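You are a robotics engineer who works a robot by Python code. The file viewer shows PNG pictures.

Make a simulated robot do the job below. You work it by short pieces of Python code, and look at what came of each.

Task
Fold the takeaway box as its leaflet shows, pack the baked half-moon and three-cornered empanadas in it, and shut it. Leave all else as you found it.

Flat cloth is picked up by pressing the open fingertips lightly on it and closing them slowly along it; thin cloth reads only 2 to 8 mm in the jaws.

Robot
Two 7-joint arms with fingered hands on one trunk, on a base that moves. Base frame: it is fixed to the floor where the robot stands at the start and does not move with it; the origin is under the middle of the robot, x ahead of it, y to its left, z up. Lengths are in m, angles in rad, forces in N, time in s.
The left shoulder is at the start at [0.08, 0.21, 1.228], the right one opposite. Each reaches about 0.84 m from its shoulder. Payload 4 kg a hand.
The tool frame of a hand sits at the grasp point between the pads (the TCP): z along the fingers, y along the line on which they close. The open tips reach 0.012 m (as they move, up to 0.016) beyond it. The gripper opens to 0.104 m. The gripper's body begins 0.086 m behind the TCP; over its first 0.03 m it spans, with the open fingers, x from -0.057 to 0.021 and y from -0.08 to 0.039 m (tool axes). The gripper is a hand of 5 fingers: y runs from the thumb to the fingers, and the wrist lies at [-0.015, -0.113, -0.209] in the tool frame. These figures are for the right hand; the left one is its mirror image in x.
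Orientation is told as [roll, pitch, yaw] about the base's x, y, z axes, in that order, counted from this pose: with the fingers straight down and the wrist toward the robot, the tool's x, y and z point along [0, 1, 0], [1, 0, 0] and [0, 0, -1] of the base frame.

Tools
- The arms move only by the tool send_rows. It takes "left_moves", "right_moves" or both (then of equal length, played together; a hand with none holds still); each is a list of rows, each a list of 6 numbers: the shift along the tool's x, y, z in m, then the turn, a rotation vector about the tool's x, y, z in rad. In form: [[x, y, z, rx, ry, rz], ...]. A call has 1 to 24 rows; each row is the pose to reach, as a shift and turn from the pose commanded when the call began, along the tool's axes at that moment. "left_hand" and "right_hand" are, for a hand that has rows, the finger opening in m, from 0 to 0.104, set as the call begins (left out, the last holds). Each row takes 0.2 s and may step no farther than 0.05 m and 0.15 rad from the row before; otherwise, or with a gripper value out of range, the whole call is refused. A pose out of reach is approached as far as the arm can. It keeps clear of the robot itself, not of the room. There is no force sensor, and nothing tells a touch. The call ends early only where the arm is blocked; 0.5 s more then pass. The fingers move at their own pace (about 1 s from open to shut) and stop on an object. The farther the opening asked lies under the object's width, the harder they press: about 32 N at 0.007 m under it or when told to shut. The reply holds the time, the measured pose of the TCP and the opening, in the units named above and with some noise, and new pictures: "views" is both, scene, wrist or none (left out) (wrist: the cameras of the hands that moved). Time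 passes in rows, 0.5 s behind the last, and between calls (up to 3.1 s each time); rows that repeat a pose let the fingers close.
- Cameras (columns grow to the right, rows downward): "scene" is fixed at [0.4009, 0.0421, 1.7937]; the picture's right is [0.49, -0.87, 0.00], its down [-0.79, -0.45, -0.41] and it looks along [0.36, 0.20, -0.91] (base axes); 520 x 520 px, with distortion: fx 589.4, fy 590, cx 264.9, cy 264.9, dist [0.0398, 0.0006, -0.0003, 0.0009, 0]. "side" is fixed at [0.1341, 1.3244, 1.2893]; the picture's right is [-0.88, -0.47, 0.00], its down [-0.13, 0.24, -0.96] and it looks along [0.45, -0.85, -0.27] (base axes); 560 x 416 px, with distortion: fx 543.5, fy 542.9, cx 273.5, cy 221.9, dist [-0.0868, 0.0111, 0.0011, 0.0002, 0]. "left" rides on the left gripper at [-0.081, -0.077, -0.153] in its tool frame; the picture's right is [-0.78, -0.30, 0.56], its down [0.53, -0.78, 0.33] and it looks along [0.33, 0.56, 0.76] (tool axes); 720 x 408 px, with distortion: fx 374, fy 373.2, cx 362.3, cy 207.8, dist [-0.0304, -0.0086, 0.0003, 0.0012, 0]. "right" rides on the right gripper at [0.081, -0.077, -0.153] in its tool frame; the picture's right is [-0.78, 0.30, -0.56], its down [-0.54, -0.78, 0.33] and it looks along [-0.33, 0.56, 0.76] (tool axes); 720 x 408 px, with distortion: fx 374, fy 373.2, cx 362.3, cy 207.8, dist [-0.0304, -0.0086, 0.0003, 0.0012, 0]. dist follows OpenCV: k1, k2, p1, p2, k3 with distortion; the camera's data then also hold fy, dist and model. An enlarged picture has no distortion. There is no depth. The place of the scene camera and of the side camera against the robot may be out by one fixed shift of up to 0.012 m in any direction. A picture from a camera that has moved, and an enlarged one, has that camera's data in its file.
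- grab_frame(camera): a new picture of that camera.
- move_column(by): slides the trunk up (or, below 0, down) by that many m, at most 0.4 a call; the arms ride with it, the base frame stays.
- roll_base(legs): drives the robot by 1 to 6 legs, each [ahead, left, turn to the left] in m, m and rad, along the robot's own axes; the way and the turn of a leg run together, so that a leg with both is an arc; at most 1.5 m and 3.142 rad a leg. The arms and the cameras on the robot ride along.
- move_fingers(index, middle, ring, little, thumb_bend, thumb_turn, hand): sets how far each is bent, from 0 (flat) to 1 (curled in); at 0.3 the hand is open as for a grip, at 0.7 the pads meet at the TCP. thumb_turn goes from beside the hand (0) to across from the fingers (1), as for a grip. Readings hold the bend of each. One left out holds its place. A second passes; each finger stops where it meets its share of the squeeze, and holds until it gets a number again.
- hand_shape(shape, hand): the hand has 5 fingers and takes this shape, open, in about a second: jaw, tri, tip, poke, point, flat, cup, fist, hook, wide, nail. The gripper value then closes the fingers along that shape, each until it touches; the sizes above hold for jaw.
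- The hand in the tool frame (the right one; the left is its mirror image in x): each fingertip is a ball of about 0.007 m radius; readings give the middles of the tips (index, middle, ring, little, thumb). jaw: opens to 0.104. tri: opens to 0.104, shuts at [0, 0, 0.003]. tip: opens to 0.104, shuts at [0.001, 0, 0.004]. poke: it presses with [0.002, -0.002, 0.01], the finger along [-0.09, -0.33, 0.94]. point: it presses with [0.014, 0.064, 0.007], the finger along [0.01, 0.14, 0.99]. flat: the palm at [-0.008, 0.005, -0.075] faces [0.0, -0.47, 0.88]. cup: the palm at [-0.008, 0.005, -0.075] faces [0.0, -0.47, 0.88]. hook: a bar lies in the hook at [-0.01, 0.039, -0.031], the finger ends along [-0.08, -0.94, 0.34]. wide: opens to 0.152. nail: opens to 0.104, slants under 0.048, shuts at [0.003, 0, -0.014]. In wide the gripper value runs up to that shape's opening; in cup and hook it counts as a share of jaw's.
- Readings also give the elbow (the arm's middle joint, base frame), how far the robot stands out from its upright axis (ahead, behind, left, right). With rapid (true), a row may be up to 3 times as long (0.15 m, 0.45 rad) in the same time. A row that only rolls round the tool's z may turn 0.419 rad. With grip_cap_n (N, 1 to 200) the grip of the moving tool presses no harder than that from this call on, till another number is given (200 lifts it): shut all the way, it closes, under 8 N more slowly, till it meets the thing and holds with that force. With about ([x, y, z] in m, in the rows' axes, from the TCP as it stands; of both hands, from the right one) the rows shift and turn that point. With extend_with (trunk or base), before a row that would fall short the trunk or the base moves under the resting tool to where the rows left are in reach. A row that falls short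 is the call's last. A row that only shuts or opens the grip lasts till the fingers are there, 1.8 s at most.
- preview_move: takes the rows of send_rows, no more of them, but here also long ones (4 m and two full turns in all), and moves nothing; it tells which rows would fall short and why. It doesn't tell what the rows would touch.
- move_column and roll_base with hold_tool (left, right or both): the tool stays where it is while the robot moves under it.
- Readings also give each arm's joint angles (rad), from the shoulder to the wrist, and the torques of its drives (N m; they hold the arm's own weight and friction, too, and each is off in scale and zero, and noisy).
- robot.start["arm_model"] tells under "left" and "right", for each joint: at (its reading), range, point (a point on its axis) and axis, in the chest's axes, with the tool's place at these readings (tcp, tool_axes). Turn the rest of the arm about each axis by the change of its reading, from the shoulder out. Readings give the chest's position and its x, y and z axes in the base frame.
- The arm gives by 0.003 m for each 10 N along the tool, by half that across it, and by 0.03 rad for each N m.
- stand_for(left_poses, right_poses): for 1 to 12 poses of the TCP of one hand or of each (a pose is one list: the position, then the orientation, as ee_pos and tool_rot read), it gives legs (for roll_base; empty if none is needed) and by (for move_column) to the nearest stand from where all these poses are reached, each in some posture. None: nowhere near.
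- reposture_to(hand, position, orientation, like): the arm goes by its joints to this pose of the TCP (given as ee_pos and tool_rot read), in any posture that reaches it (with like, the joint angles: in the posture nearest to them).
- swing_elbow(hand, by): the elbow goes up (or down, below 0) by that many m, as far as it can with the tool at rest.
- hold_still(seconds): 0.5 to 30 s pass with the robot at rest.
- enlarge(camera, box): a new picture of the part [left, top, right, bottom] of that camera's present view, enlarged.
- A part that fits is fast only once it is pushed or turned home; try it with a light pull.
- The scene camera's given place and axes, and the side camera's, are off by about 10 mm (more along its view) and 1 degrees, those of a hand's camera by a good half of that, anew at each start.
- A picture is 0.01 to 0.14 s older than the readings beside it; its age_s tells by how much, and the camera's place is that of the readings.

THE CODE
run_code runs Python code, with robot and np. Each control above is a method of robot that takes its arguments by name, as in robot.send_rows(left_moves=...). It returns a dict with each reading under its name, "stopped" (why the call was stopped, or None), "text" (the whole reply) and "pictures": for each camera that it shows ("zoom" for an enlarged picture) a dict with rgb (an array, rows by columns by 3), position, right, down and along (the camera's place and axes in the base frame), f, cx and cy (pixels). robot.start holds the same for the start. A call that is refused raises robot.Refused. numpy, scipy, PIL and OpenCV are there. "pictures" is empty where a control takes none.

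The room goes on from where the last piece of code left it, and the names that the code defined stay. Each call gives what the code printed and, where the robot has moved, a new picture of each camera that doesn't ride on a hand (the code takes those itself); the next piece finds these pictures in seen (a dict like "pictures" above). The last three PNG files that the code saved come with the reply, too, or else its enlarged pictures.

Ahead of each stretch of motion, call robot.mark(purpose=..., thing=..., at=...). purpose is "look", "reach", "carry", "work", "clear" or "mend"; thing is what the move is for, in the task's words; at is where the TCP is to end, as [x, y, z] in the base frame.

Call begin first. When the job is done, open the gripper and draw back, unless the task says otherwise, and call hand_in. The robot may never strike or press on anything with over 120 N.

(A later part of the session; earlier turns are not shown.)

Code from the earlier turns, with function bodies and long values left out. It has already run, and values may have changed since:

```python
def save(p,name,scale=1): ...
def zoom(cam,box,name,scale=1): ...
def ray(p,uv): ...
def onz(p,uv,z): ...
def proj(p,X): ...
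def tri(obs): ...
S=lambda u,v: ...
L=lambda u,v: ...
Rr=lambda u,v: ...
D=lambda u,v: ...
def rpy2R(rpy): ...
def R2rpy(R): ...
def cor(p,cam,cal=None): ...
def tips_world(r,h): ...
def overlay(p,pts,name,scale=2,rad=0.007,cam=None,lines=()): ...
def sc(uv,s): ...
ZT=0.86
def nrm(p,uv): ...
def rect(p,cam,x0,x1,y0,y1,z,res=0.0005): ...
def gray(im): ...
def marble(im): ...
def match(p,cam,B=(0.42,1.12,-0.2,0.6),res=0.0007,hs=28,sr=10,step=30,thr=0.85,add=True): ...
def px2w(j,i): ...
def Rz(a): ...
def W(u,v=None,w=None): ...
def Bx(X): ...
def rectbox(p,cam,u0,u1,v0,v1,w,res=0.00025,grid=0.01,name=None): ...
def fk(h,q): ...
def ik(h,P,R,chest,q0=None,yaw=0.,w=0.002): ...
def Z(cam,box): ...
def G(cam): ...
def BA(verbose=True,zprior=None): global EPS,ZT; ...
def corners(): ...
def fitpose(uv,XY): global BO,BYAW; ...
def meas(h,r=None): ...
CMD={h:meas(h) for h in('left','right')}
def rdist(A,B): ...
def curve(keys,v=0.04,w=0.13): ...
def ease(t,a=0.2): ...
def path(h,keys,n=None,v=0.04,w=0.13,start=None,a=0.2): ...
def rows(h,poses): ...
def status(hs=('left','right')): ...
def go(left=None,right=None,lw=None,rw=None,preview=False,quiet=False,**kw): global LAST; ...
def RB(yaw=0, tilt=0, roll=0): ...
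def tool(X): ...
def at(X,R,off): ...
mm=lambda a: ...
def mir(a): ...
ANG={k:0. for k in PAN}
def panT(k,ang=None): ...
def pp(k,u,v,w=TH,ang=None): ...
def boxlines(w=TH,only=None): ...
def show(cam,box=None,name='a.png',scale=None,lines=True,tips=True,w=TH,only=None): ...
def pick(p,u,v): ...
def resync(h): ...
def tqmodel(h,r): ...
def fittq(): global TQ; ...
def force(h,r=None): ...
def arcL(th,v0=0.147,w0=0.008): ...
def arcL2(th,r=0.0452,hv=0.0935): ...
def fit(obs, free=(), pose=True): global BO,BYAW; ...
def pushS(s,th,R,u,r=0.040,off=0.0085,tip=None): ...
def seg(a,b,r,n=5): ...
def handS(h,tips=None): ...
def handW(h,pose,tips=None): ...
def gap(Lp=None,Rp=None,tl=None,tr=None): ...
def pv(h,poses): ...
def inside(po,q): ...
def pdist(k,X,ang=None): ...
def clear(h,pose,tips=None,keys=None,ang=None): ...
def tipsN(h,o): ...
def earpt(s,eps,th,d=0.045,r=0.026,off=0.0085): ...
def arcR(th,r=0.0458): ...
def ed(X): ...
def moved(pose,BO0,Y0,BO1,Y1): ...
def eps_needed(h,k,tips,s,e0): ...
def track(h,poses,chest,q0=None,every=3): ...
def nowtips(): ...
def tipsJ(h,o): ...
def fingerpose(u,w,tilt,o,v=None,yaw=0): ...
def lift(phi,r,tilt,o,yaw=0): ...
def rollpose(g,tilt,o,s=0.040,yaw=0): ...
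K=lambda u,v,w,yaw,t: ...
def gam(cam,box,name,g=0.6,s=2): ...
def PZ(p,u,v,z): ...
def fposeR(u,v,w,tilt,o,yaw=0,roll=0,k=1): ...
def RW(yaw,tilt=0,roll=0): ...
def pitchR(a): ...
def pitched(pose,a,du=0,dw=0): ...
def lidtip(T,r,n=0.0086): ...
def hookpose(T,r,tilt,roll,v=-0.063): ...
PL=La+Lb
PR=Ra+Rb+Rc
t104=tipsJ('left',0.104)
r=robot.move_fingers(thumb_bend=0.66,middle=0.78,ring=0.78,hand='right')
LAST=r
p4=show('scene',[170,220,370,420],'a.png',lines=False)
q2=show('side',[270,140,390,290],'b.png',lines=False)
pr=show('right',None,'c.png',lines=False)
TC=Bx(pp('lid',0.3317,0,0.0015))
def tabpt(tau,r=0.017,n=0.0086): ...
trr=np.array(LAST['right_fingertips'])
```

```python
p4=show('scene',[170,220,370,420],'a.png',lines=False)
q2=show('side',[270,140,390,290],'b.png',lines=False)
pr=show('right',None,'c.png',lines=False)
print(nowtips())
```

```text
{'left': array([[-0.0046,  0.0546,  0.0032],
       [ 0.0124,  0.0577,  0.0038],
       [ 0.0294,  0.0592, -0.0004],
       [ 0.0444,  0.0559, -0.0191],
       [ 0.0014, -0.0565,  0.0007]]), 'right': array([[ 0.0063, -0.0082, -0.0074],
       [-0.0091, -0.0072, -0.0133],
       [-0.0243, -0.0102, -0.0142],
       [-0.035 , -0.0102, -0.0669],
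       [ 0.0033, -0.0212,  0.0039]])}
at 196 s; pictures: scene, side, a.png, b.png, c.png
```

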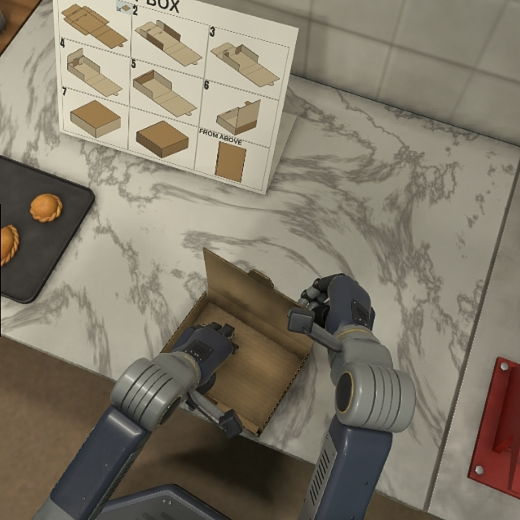

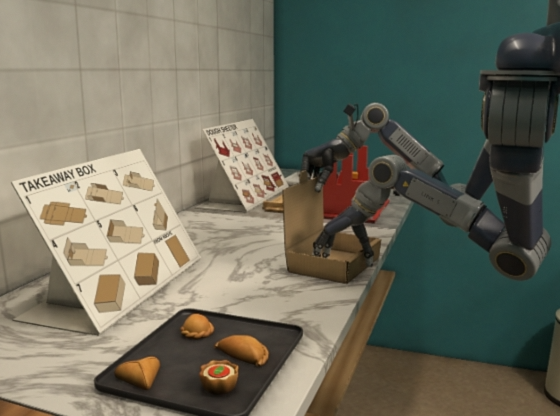

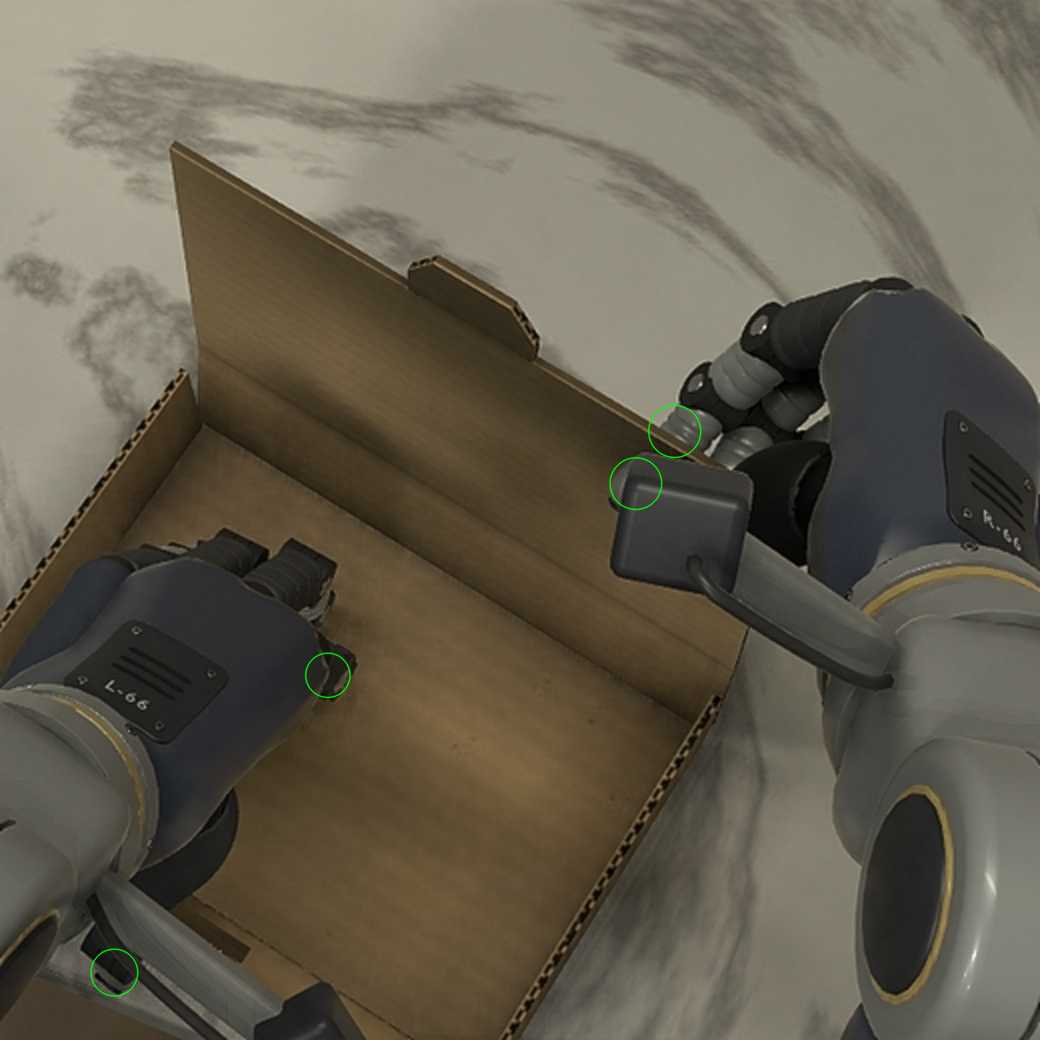

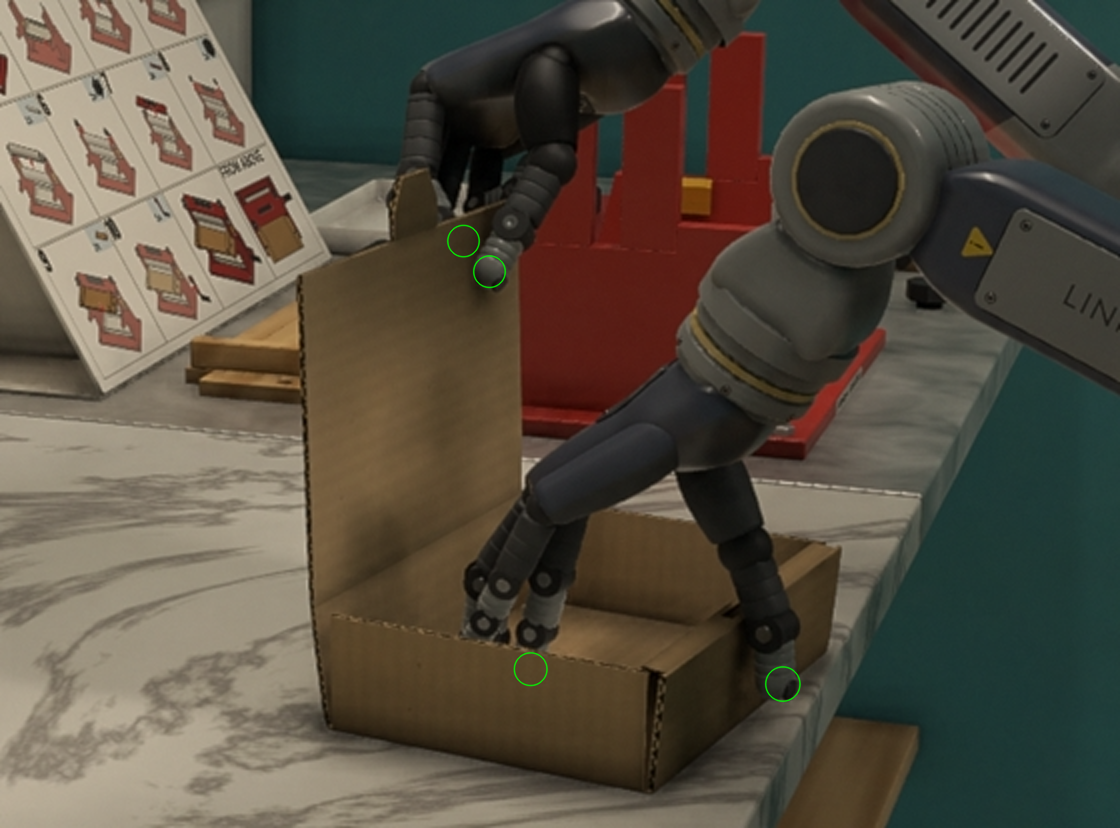

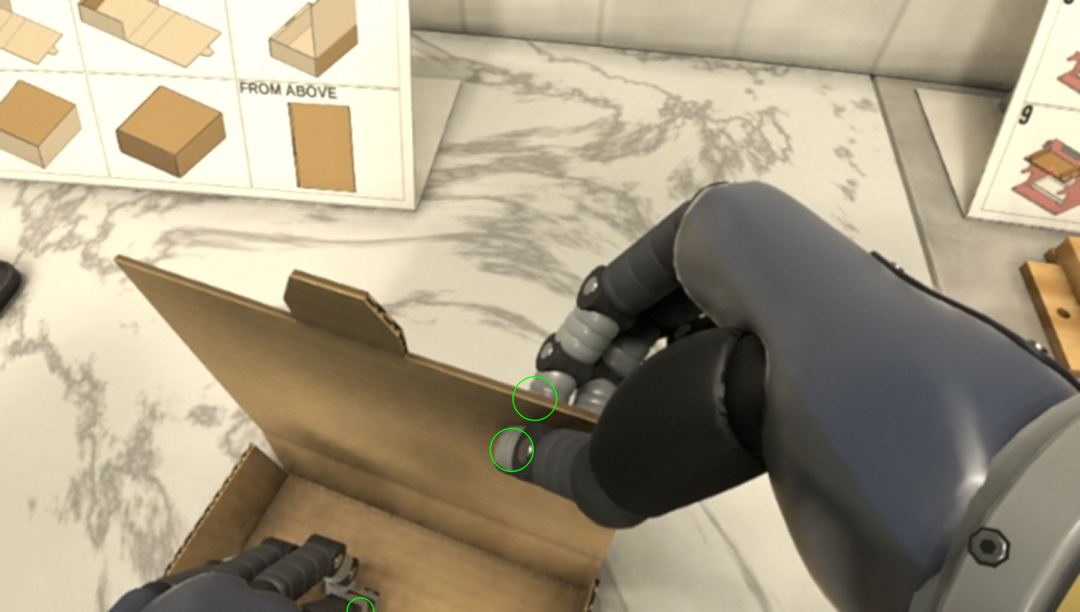

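```python
fit([(p4,{'lidL':(170,149),'sLb':(187,371),'sRb':(716,696),'bL':(205,423),'tabL':(434,262),'tabR':(511,305),'backL':(199,348)}),(q2,{'lidL':(301,276),'sLb':(331,616,0),'sLf':(645,671,0),'frontR':(841,547,0)}),(pr,{'lidL':(114,260),'tabL':(293,277),'tabR':(364,297)})],free=('back','lid'))
TC=Bx(pp('lid',0.3317,0,0.0015)); print(TC)
Rl=RB(0,15,-20)
def LP(u,v,w,R=None): return at(W(u/1e3,v/1e3,w/1e3),Rl if R is None else R,t104[1])
u0=TC[0]*1e3; w0=TC[2]*1e3
keys=[LP(92,31,60,RB(2,-3,-3)),LP(104,24,150,RB(0,8,-12)),LP(124,12,222),LP(u0+4,3,w0+44),LP(u0+18,2,w0+30)]
PL=path('left',keys,v=0.034,w=0.11,a=0.2)
PR=path('right',[(CMD['right'][0]+[0,0,-0.003],CMD['right'][1])],n=2,a=0)
for p in PL: print(np.round(Bx(t104[[1,4]]@p[1].T+p[0])*1e3).tolist(),clear('left',p,t104,['tab','lid','front','sL']))
print(gap(PL,PR,t104,trr))
r=go(left=PL,right=PR,preview=True)
```

```text
box [0.5068 0.1869 0.8497] -2.26 {'sL': np.float64(87.8), 'sR': np.float64(88.0), 'eL': 98, 'eR': 99, 'front': np.float64(86.3), 'strip': 90, 'inner': 90, 'back': np.float64(81.0), 'lid': np.float64(6.2)} res {'lidL': 0.1, 'sLb': 0.3, 'sRb': 0.8, 'bL': 0.3, 'tabL': 1.0, 'tabR': 0.9, 'backL': 0.4, 'sLf': 1.1, 'frontR': 0.6}
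[ 0.1572 -0.      0.1899]
[[93.0, 29.0, 12.0], [-23.0, 14.0, 27.0]] {'tab': 116.0, 'lid': 44.9, 'front': 5.6, 'sL': 25.5}
[[92.0, 31.0, 38.0], [-25.0, 15.0, 50.0]] {'tab': 102.2, 'lid': 46.9, 'front': 12.7, 'sL': 26.7}
[[93.0, 31.0, 74.0], [-25.0, 16.0, 79.0]] {'tab': 89.7, 'lid': 49.3, 'front': 28.3, 'sL': 44.8}
[[97.0, 28.0, 111.0], [-21.0, 15.0, 108.0]] {'tab': 73.9, 'lid': 47.1, 'front': 52.4, 'sL': 73.7}
[[104.0, 24.0, 147.0], [-14.0, 14.0, 135.0]] {'tab': 51.3, 'lid': 42.2, 'front': 78.4, 'sL': 105.2}
[[110.0, 20.0, 186.0], [-6.0, 10.0, 166.0]] {'tab': 38.4, 'lid': 36.9, 'front': 108.9, 'sL': 137.5}
[[121.0, 13.0, 219.0], [6.0, 3.0, 193.0]] {'tab': 28.9, 'lid': 36.0, 'front': 136.0, 'sL': 162.9}
[[148.0, 5.0, 232.0], [33.0, -5.0, 207.0]] {'tab': 11.5, 'lid': 34.3, 'front': 152.9, 'sL': 178.4}
[[170.0, 2.0, 228.0], [54.0, -8.0, 203.0]] {'tab': 8.9, 'lid': 32.0, 'front': 155.1, 'sL': 176.7}
[[175.0, 2.0, 220.0], [60.0, -8.0, 194.0]] {'tab': 8.8, 'lid': 26.9, 'front': 149.5, 'sL': 170.1}
[104.  97.  91.  78.  66.  65.  71.  67.  59.  54.]
10 rows: every row is in reach
left fingertips at the last pose, as now bent (base frame): [[0.677, 0.168, 1.076], [0.681, 0.183, 1.07], [0.684, 0.2, 1.068], [0.678, 0.221, 1.079], [0.567, 0.178, 1.046]]
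right fingertips at the last pose, as now bent (base frame): [[0.665, 0.119, 1.022], [0.666, 0.103, 1.018], [0.663, 0.09, 1.01], [0.663, 0.051, 1.047], [0.652, 0.123, 1.011]]
at 198 s; pictures: scene, side
```

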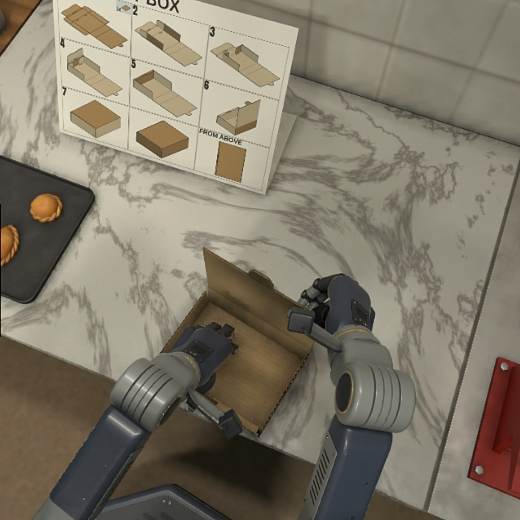

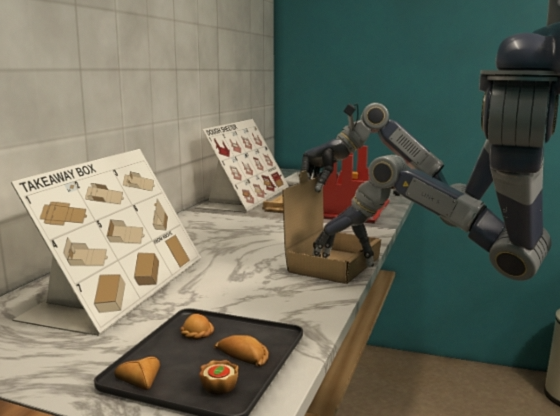

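```python
robot.mark(purpose='reach',thing='tab of the lid',at=[float(x) for x in PL[-1][0]])
r=go(left=[CMD['left']]+PL,right=PR)
print(force('left'),force('right'),LAST['left_joint angles'],LAST['clock'] if 'clock' in LAST else '')
p4=show('scene',[170,220,370,420],'a.png')
q2=show('side',[270,140,390,290],'b.png')
pr=show('right',None,'c.png',only=['lid','tab'])
```

```text
left box [116.6  -5.9 211.3] dev mm [ 0.4  1.1 -0.6] rot [ 0.004  0.003 -0.002] w 0.0966 tips(box) [[171.8, -13.1, 226.1], [59.0, -5.9, 195.3]] tq [-0.51, -8.44, -4.5, 2.83, 1.17, 1.04, 0.01]
right box [169.4 -60.7 164.4] dev mm [0.5 1.5 1.8] rot [0.002 0.005 0.003] w 0.0004 tips(box) [[167.1, -60.0, 171.0], [153.8, -55.3, 165.0]] tq [0.04, 10.84, 0.82, 4.51, 0.28, 1.06, -0.12]
[-0.4  1.  -1.1] [-0.7  0.   0.6] [1.862, -0.998, -1.946, 2.0, -0.447, -1.401, -0.321] 200.9
at 203 s; pictures: scene, side, a.png, b.png, c.png
```

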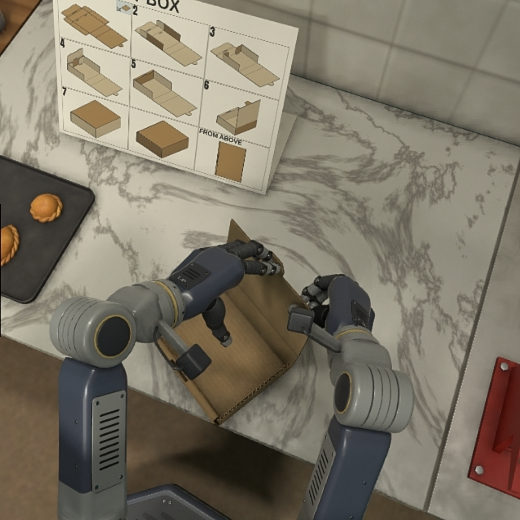

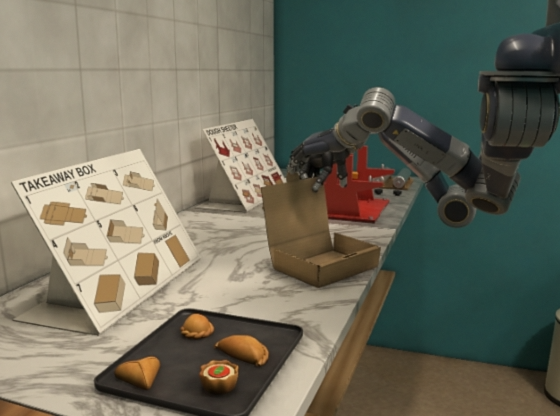

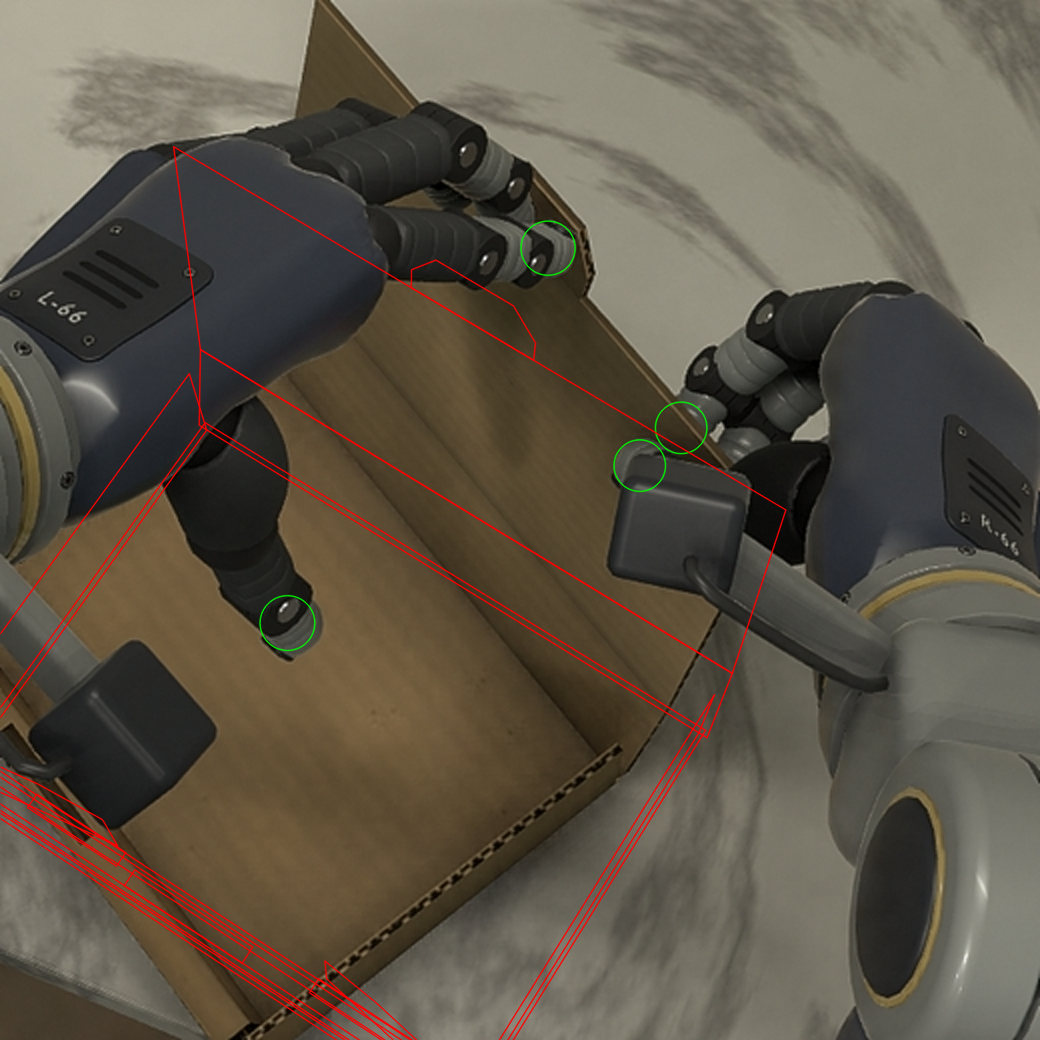

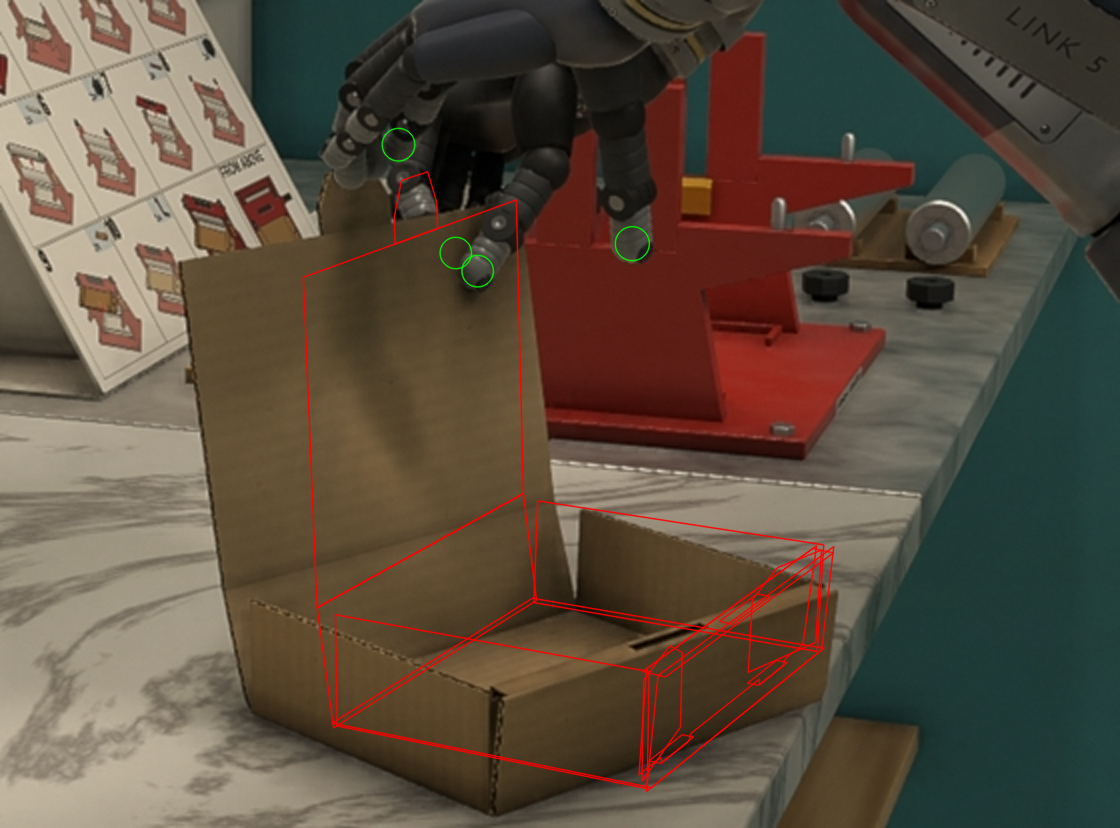

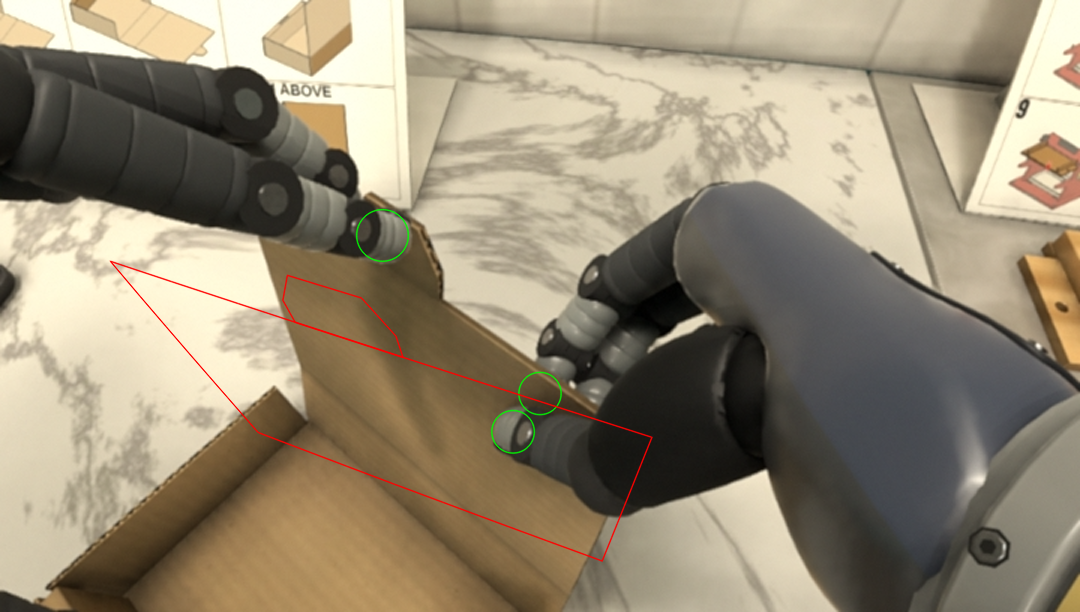

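```python
p4=show('scene',[130,200,380,450],'a.png',lines=False)
q2=show('side',[250,140,390,295],'b.png',lines=False)
pr=show('right',None,'c.png',lines=False)
print(nowtips())
```

```text
{'left': array([[-0.0049,  0.0564,  0.0019],
       [ 0.0116,  0.0581,  0.003 ],
       [ 0.0286,  0.0599, -0.0004],
       [ 0.0438,  0.0561, -0.0192],
       [ 0.0013, -0.0599, -0.0004]]), 'right': array([[ 0.006 , -0.0022, -0.0052],
       [-0.0094, -0.0062, -0.0111],
       [-0.0237, -0.0092, -0.0151],
       [-0.035 , -0.0102, -0.0669],
       [ 0.0061, -0.0152,  0.0034]])}
at 207 s; pictures: scene, side, a.png, b.png, c.png
```

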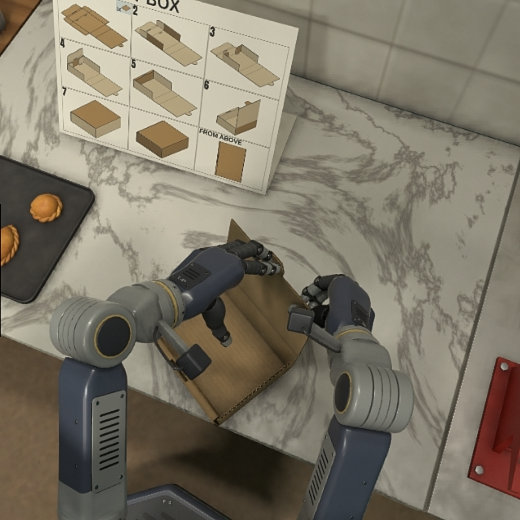

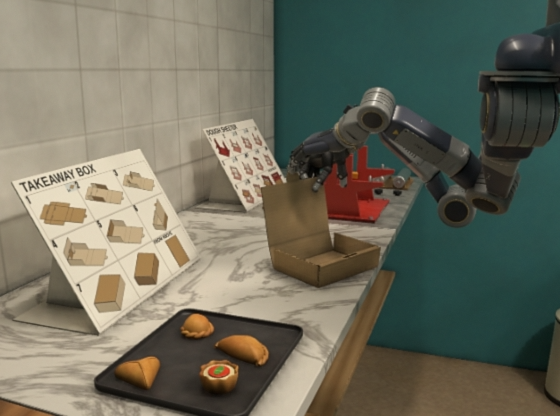

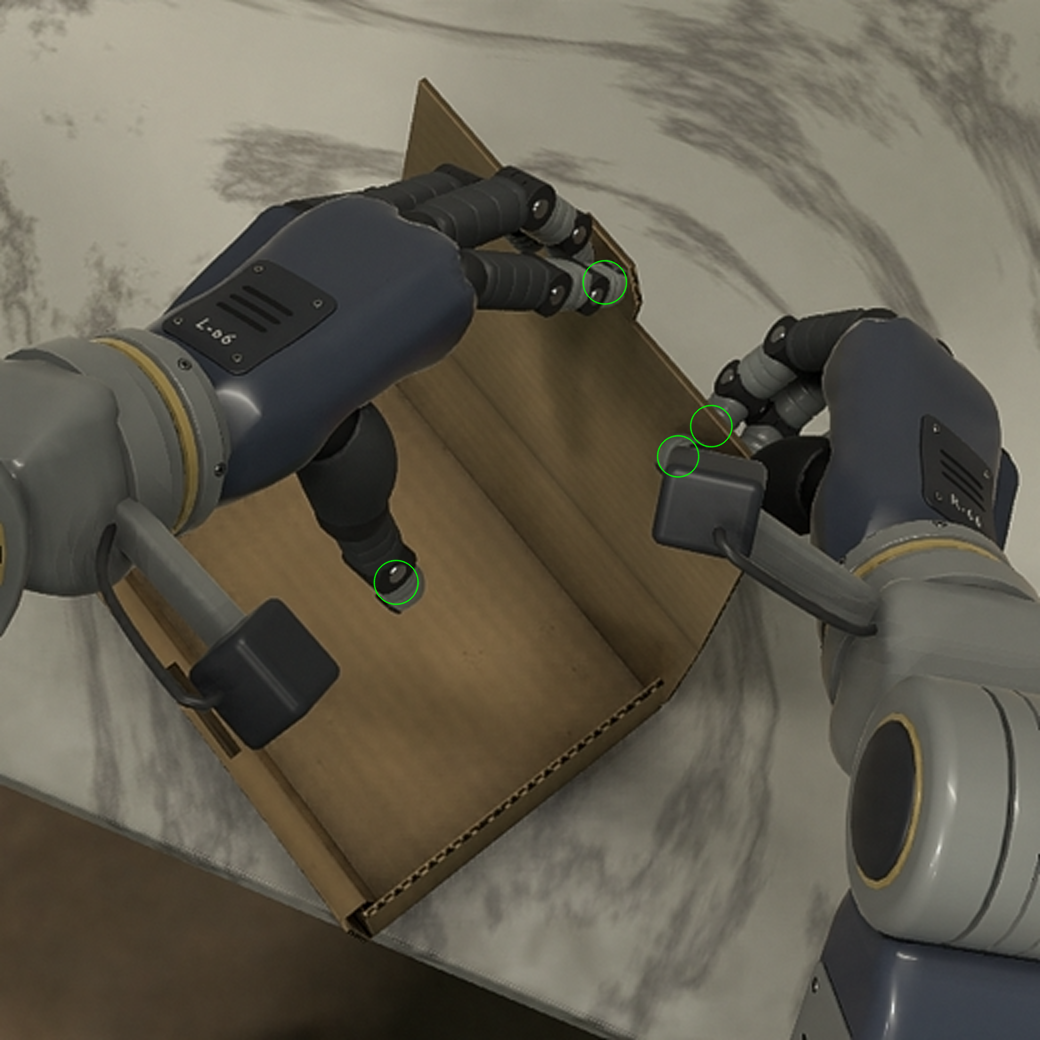

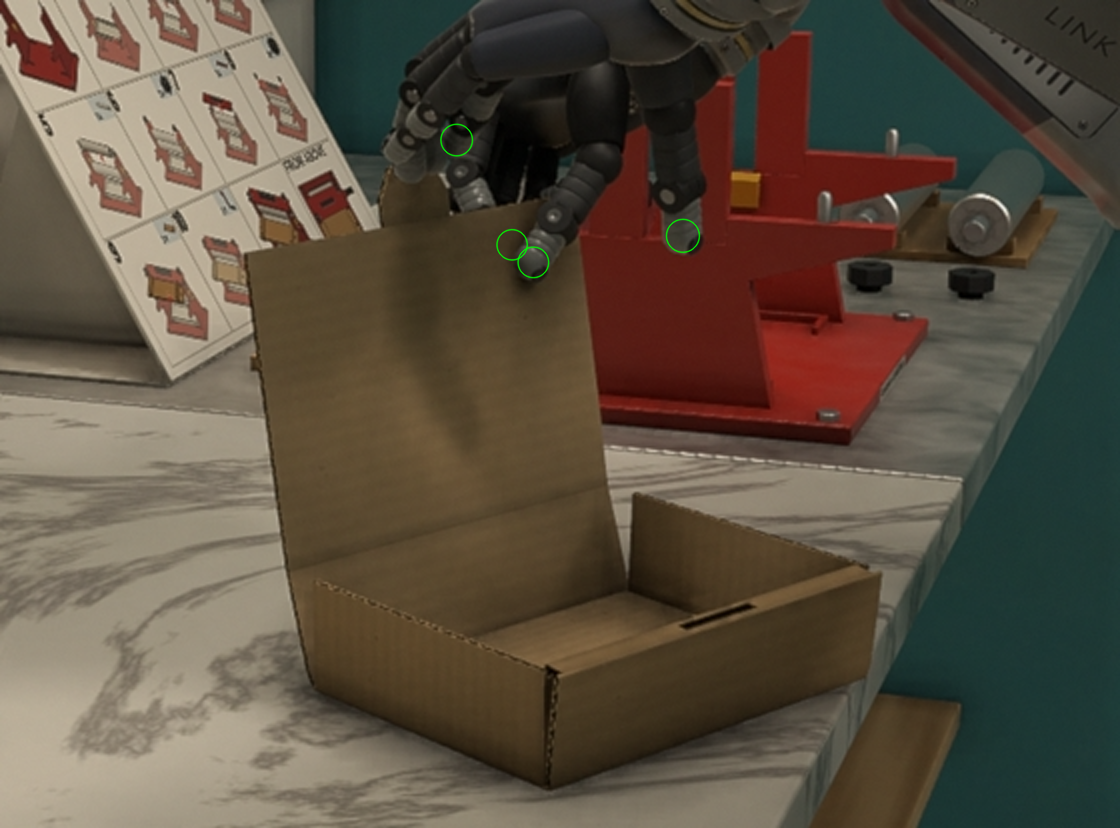

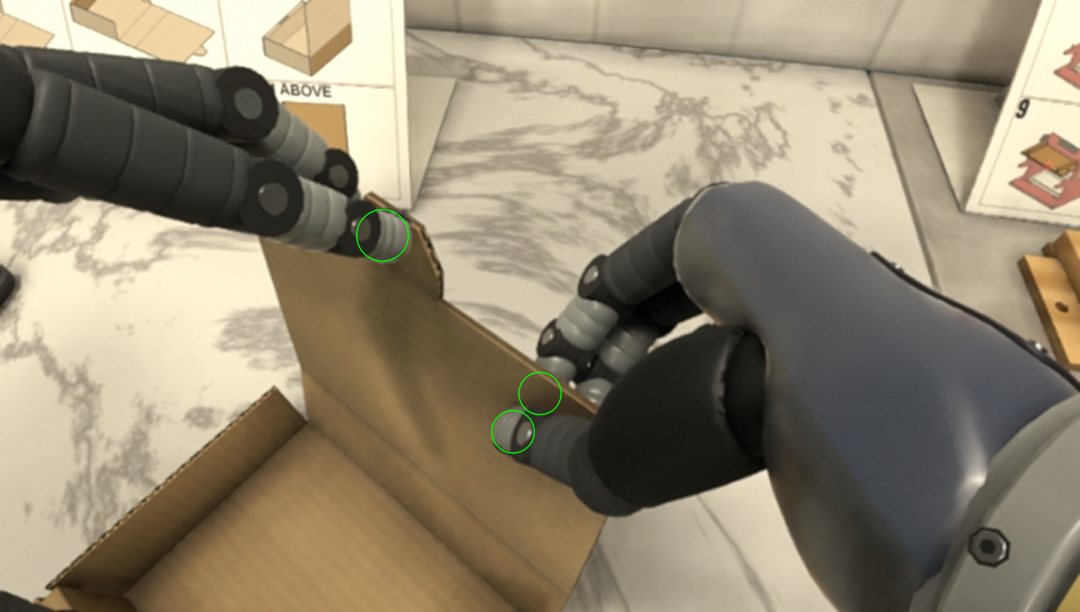

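```python
BYAW=np.radians(-22); ANG.update(back=72,lid=6)
fit([(p4,{'lidL':(420,82),'sRb':(659,680),'sRf':(364,912),'frontR':(346,921,0)}),(q2,{'lidL':(248,254),'sLb':(316,582,0),'sLf':(545,670,0),'frontR':(881,574,0),'sRb':(634,494)}),(pr,{'sLb':(279,389),'bL':(309,423),'sLf':(54,584)})],free=('back','lid'))
TC=Bx(pp('lid',0.3317,0,0.0015)); print('tab crease',TC,W(TC))
for h in ('left','right'): print(h,np.round(Bx(nowtips()[h]@meas(h)[1].T+meas(h)[0])*1e3,1))
print('edge',[round(float(ed(W(u,v,0)))*1e3) for u,v in [(0,-.0975),(0,.0975)]],LAST['left_elbow'])
p4=show('scene',[130,200,380,450],'a.png')
q2=show('side',[250,140,390,295],'b.png')
```

```text
box [0.52   0.2442 0.8497] -21.52 {'sL': np.float64(87.8), 'sR': np.float64(88.0), 'eL': 98, 'eR': 99, 'front': np.float64(86.3), 'strip': 90, 'inner': 90, 'back': np.float64(77.4), 'lid': np.float64(-0.6)} res {'lidL': 2.0, 'sRb': 3.7, 'sRf': 0.7, 'frontR': 1.2, 'sLb': 0.6, 'sLf': 2.3, 'bL': 1.0}
tab crease [0.1851 0.     0.1858] [0.6921 0.1763 1.0355]
left [[174.1 -12.2 225.6]
 [172.3   3.2 219.7]
 [168.9  20.1 217.7]
 [155.6  37.5 228.8]
 [ 65.7 -42.8 196. ]]
right [[ 186.   -58.5  172.2]
 [ 188.2  -74.9  168.2]
 [ 190.5  -89.   163.2]
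 [ 204.2 -125.6  199.1]
 [ 172.   -58.7  165.3]]
edge [-3, 93] [0.2517, 0.1337, 1.0616]
at 210 s; pictures: scene, side, a.png, b.png
```

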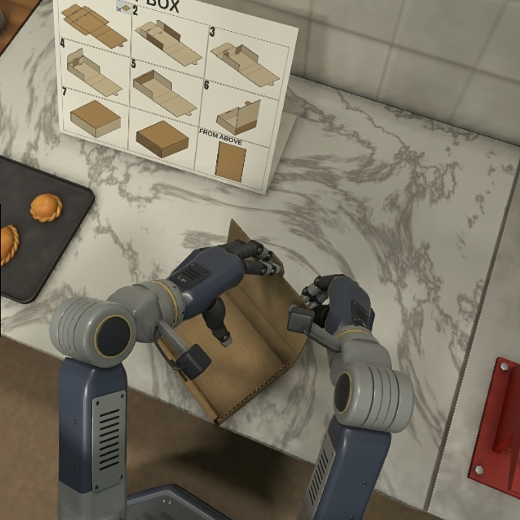

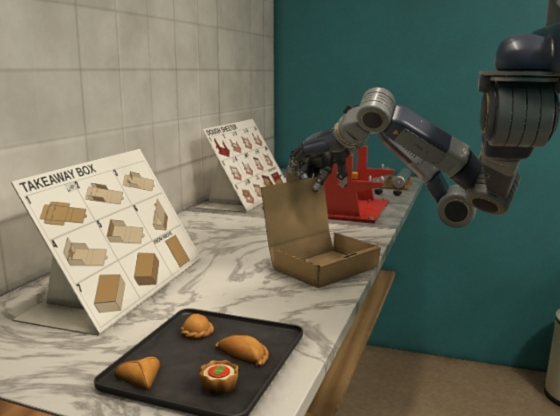

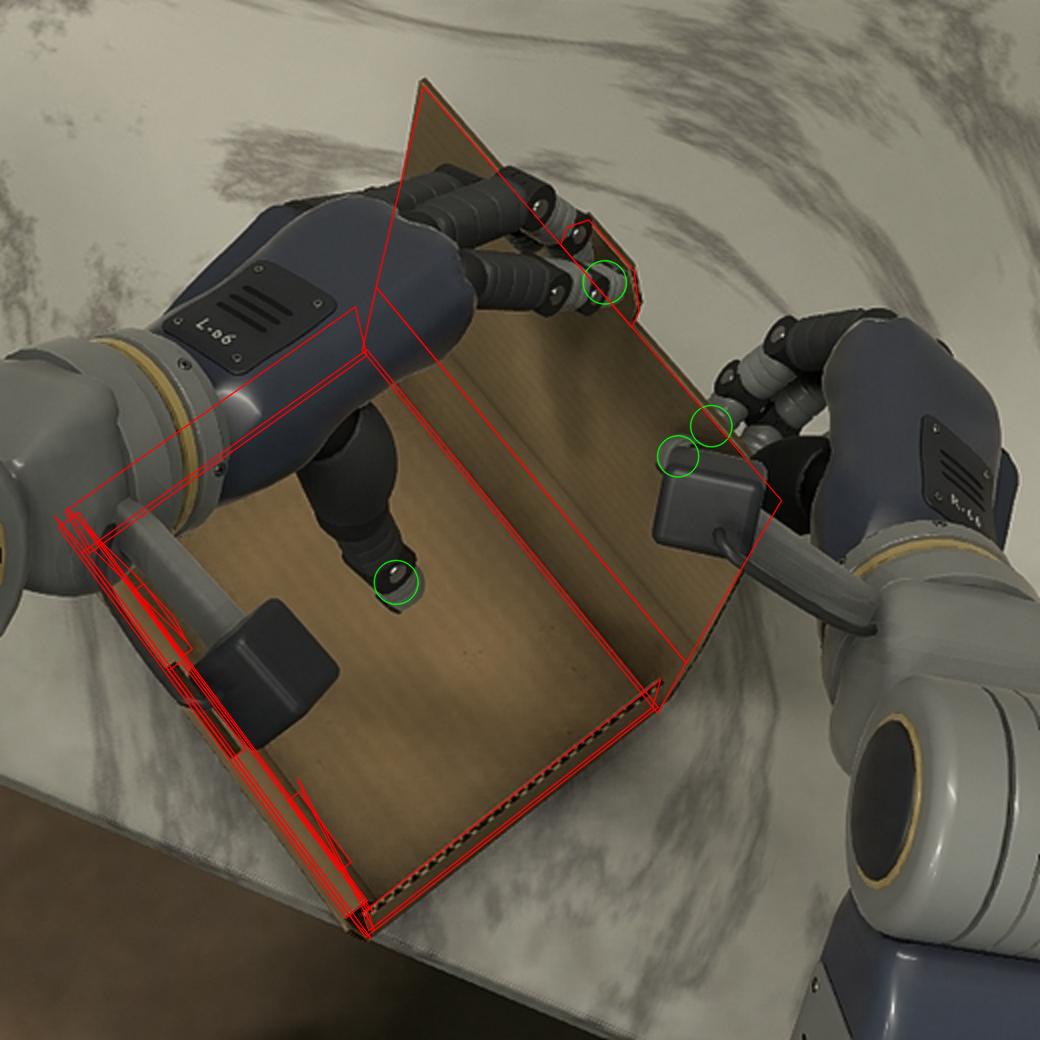

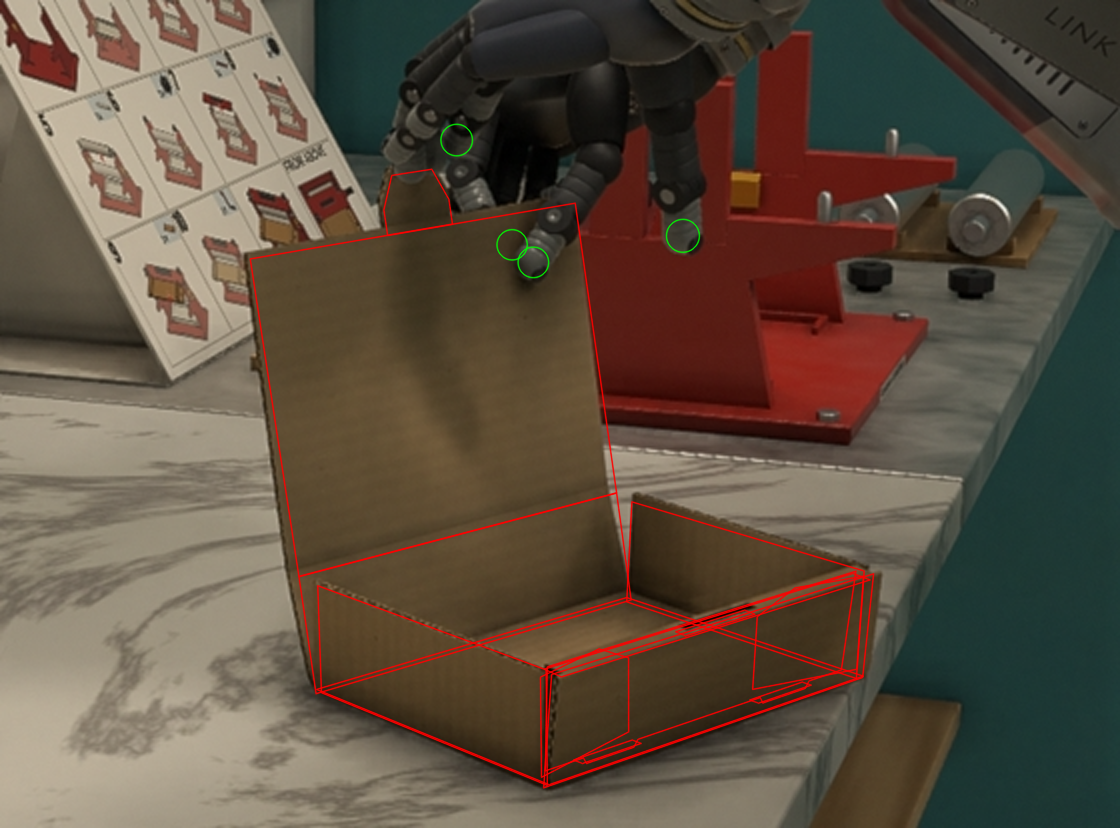

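```python
Pr,Rr=CMD['right']; nt=nowtips()['right']; C=Pr+Rr@(nt[0]+nt[4])/2
def turnR(a,d): Rz_=Rz(np.radians(a)); return (C+Rz_@(Pr-C)+np.array(d),Rz_@Rr)
PR=path('right',[turnR(12,[0.024,0.003,0.0]),turnR(22,[0.036,0.005,-0.001]),turnR(22,[0.037,0.005,-0.0085])],n=9,a=0.2)
o=0.014; t14=tipsJ('left',o)
def RWd(yaw,tilt,roll): return RB(yaw-np.degrees(BYAW),tilt,roll)
PL=path('left',[at([0.690,0.188,ZT+0.236],RWd(-2,6,-20),t14[1]),at([0.742,0.190,ZT+0.234],RWd(-2,-10,-20),t14[1])],n=9,a=0.2)
print(gap(PL,PR,t14,trr),gap(PL[:4],PR[:4],t104,trr))
for p in PL: print(np.round(t14[[1,4]]@p[1].T+p[0]-[0,0,ZT],3).tolist(),np.round(t104[1]@p[1].T+p[0]-[0,0,ZT],3))
r=go(left=PL,right=PR,preview=True)
```

```text
[55. 60. 60. 61. 60. 55. 51. 51. 54.] [55. 58. 60. 61.]
[[0.644, 0.184, 0.211], [0.615, 0.175, 0.209]] [0.687 0.183 0.223]
[[0.659, 0.185, 0.222], [0.63, 0.177, 0.221]] [0.703 0.184 0.232]
[[0.676, 0.187, 0.232], [0.647, 0.178, 0.233]] [0.721 0.186 0.24 ]
[[0.692, 0.188, 0.236], [0.663, 0.179, 0.238]] [0.736 0.187 0.241]
[[0.706, 0.189, 0.236], [0.677, 0.18, 0.24]] [0.751 0.188 0.239]
[[0.719, 0.189, 0.235], [0.691, 0.181, 0.241]] [0.764 0.188 0.235]
[[0.731, 0.19, 0.235], [0.703, 0.181, 0.243]] [0.775 0.189 0.232]
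[[0.739, 0.19, 0.234], [0.712, 0.181, 0.244]] [0.784 0.189 0.228]
[[0.742, 0.19, 0.234], [0.715, 0.181, 0.244]] [0.786 0.189 0.227]
9 rows: left hand would fall short: row 2, 3, 4, 5, 6, 7, 8, 9 (row 2: joint 1, 2 at its end (1 is at the shoulder); short by 0.015 m and 0.035 rad; another posture of the arm reaches the last pose; with extend_with the robot looks for a place from which the rows are in reach)
left fingertips at the last pose, as now bent (base frame): [[0.785, 0.174, 1.084], [0.786, 0.19, 1.077], [0.787, 0.207, 1.075], [0.787, 0.228, 1.088], [0.671, 0.185, 1.104]]
right fingertips at the last pose, as now bent (base frame): [[0.709, 0.128, 1.012], [0.711, 0.112, 1.008], [0.714, 0.097, 1.003], [0.728, 0.061, 1.039], [0.695, 0.127, 1.005]]
at 212 s; pictures: scene, side
```

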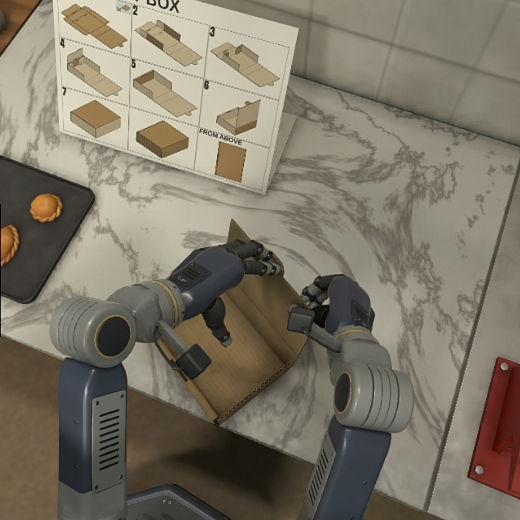

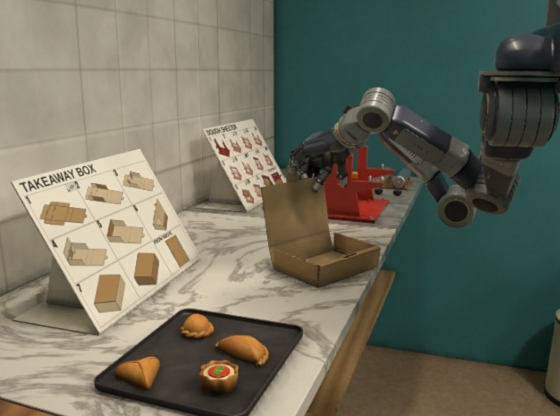

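```python
ch=np.array(LAST['chest position']); q=np.array(LAST['left_joint angles']); Pl,Rl_=CMD['left']
qn=np.array([0.6,0.3,-0.9,1.9,0,-1.3,0.3])
for s in np.linspace(0,1,8):
    qq,e,el=ik('left',Pl,Rl_,ch,q+s*(qn-q),yaw=0.007); print(np.round(qq,2),round(e*1e3,1),np.round(el,3) if np.ndim(el)==1 else np.round(el[3],3))
```

```text
[ 1.84 -1.05 -1.89  1.99 -0.47 -1.37 -0.37] 0.0 [0.246 0.123 1.074]
[ 1.84 -1.05 -1.89  1.99 -0.47 -1.37 -0.37] 0.0 [0.246 0.123 1.074]
[ 1.84 -1.05 -1.89  1.99 -0.47 -1.37 -0.37] 0.0 [0.246 0.123 1.074]
[ 1.84 -1.05 -1.89  1.99 -0.47 -1.36 -0.37] 0.1 [0.246 0.123 1.074]
[ 1.84 -1.05 -1.89  1.99 -0.47 -1.37 -0.37] 0.1 [0.246 0.123 1.073]
[ 0.25  0.7  -0.79  1.99  0.25 -1.51  0.81] 0.0 [0.366 0.436 0.99 ]
[ 0.23  0.68 -0.76  1.99  0.24 -1.51  0.79] 0.0 [0.364 0.431 0.987]
[ 0.2   0.66 -0.72  1.99  0.22 -1.52  0.76] 0.0 [0.361 0.424 0.984]
at 212 s; pictures: none, as the robot has not moved
```

```python
robot.mark(purpose='mend',thing='tab of the lid (free the left elbow to reach it)',at=[float(x) for x in CMD['left'][0]])
r=robot.swing_elbow(hand='left',by=-0.12); LAST=r; print(r['stopped'],r['left_joint angles'],r['left_elbow'],r['clock']); status()
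r=go(left=PL,right=PR,preview=True)
```

```text
None [1.859, -0.997, -1.946, 2.002, -0.447, -1.4, -0.319] [0.249, 0.1318, 1.0584] 212.2
left box [120.6 -25.5 211.2] dev mm [ 0.1  0.8 -0.7] rot [ 0.003  0.004 -0.002] w 0.0966 tips(box) [[175.1, -14.1, 225.9], [66.2, -44.6, 195.2]] tq [-0.19, -8.77, -4.69, 2.71, 1.07, 0.97, -0.04]
right box [189.  -59.4 164.2] dev mm [0.8 1.5 1.6] rot [0.002 0.005 0.003] w 0.0004 tips(box) [[186.6, -59.5, 170.8], [172.5, -59.5, 164.8]] tq [0.04, 11.0, 0.76, 4.72, 0.25, 1.0, -0.12]
9 rows: left hand would fall short: row 2, 3, 4, 5, 6, 7, 8, 9 (row 2: joint 1, 2 at its end (1 is at the shoulder); short by 0.015 m and 0.035 rad; another posture of the arm reaches the last pose; with extend_with the robot looks for a place from which the rows are in reach)
left fingertips at the last pose, as now bent (base frame): [[0.785, 0.174, 1.084], [0.786, 0.19, 1.077], [0.787, 0.207, 1.075], [0.787, 0.228, 1.088], [0.671, 0.185, 1.104]]
right fingertips at the last pose, as now bent (base frame): [[0.709, 0.128, 1.012], [0.711, 0.112, 1.008], [0.714, 0.097, 1.003], [0.728, 0.061, 1.039], [0.695, 0.127, 1.005]]
at 212 s; pictures: scene, side
```

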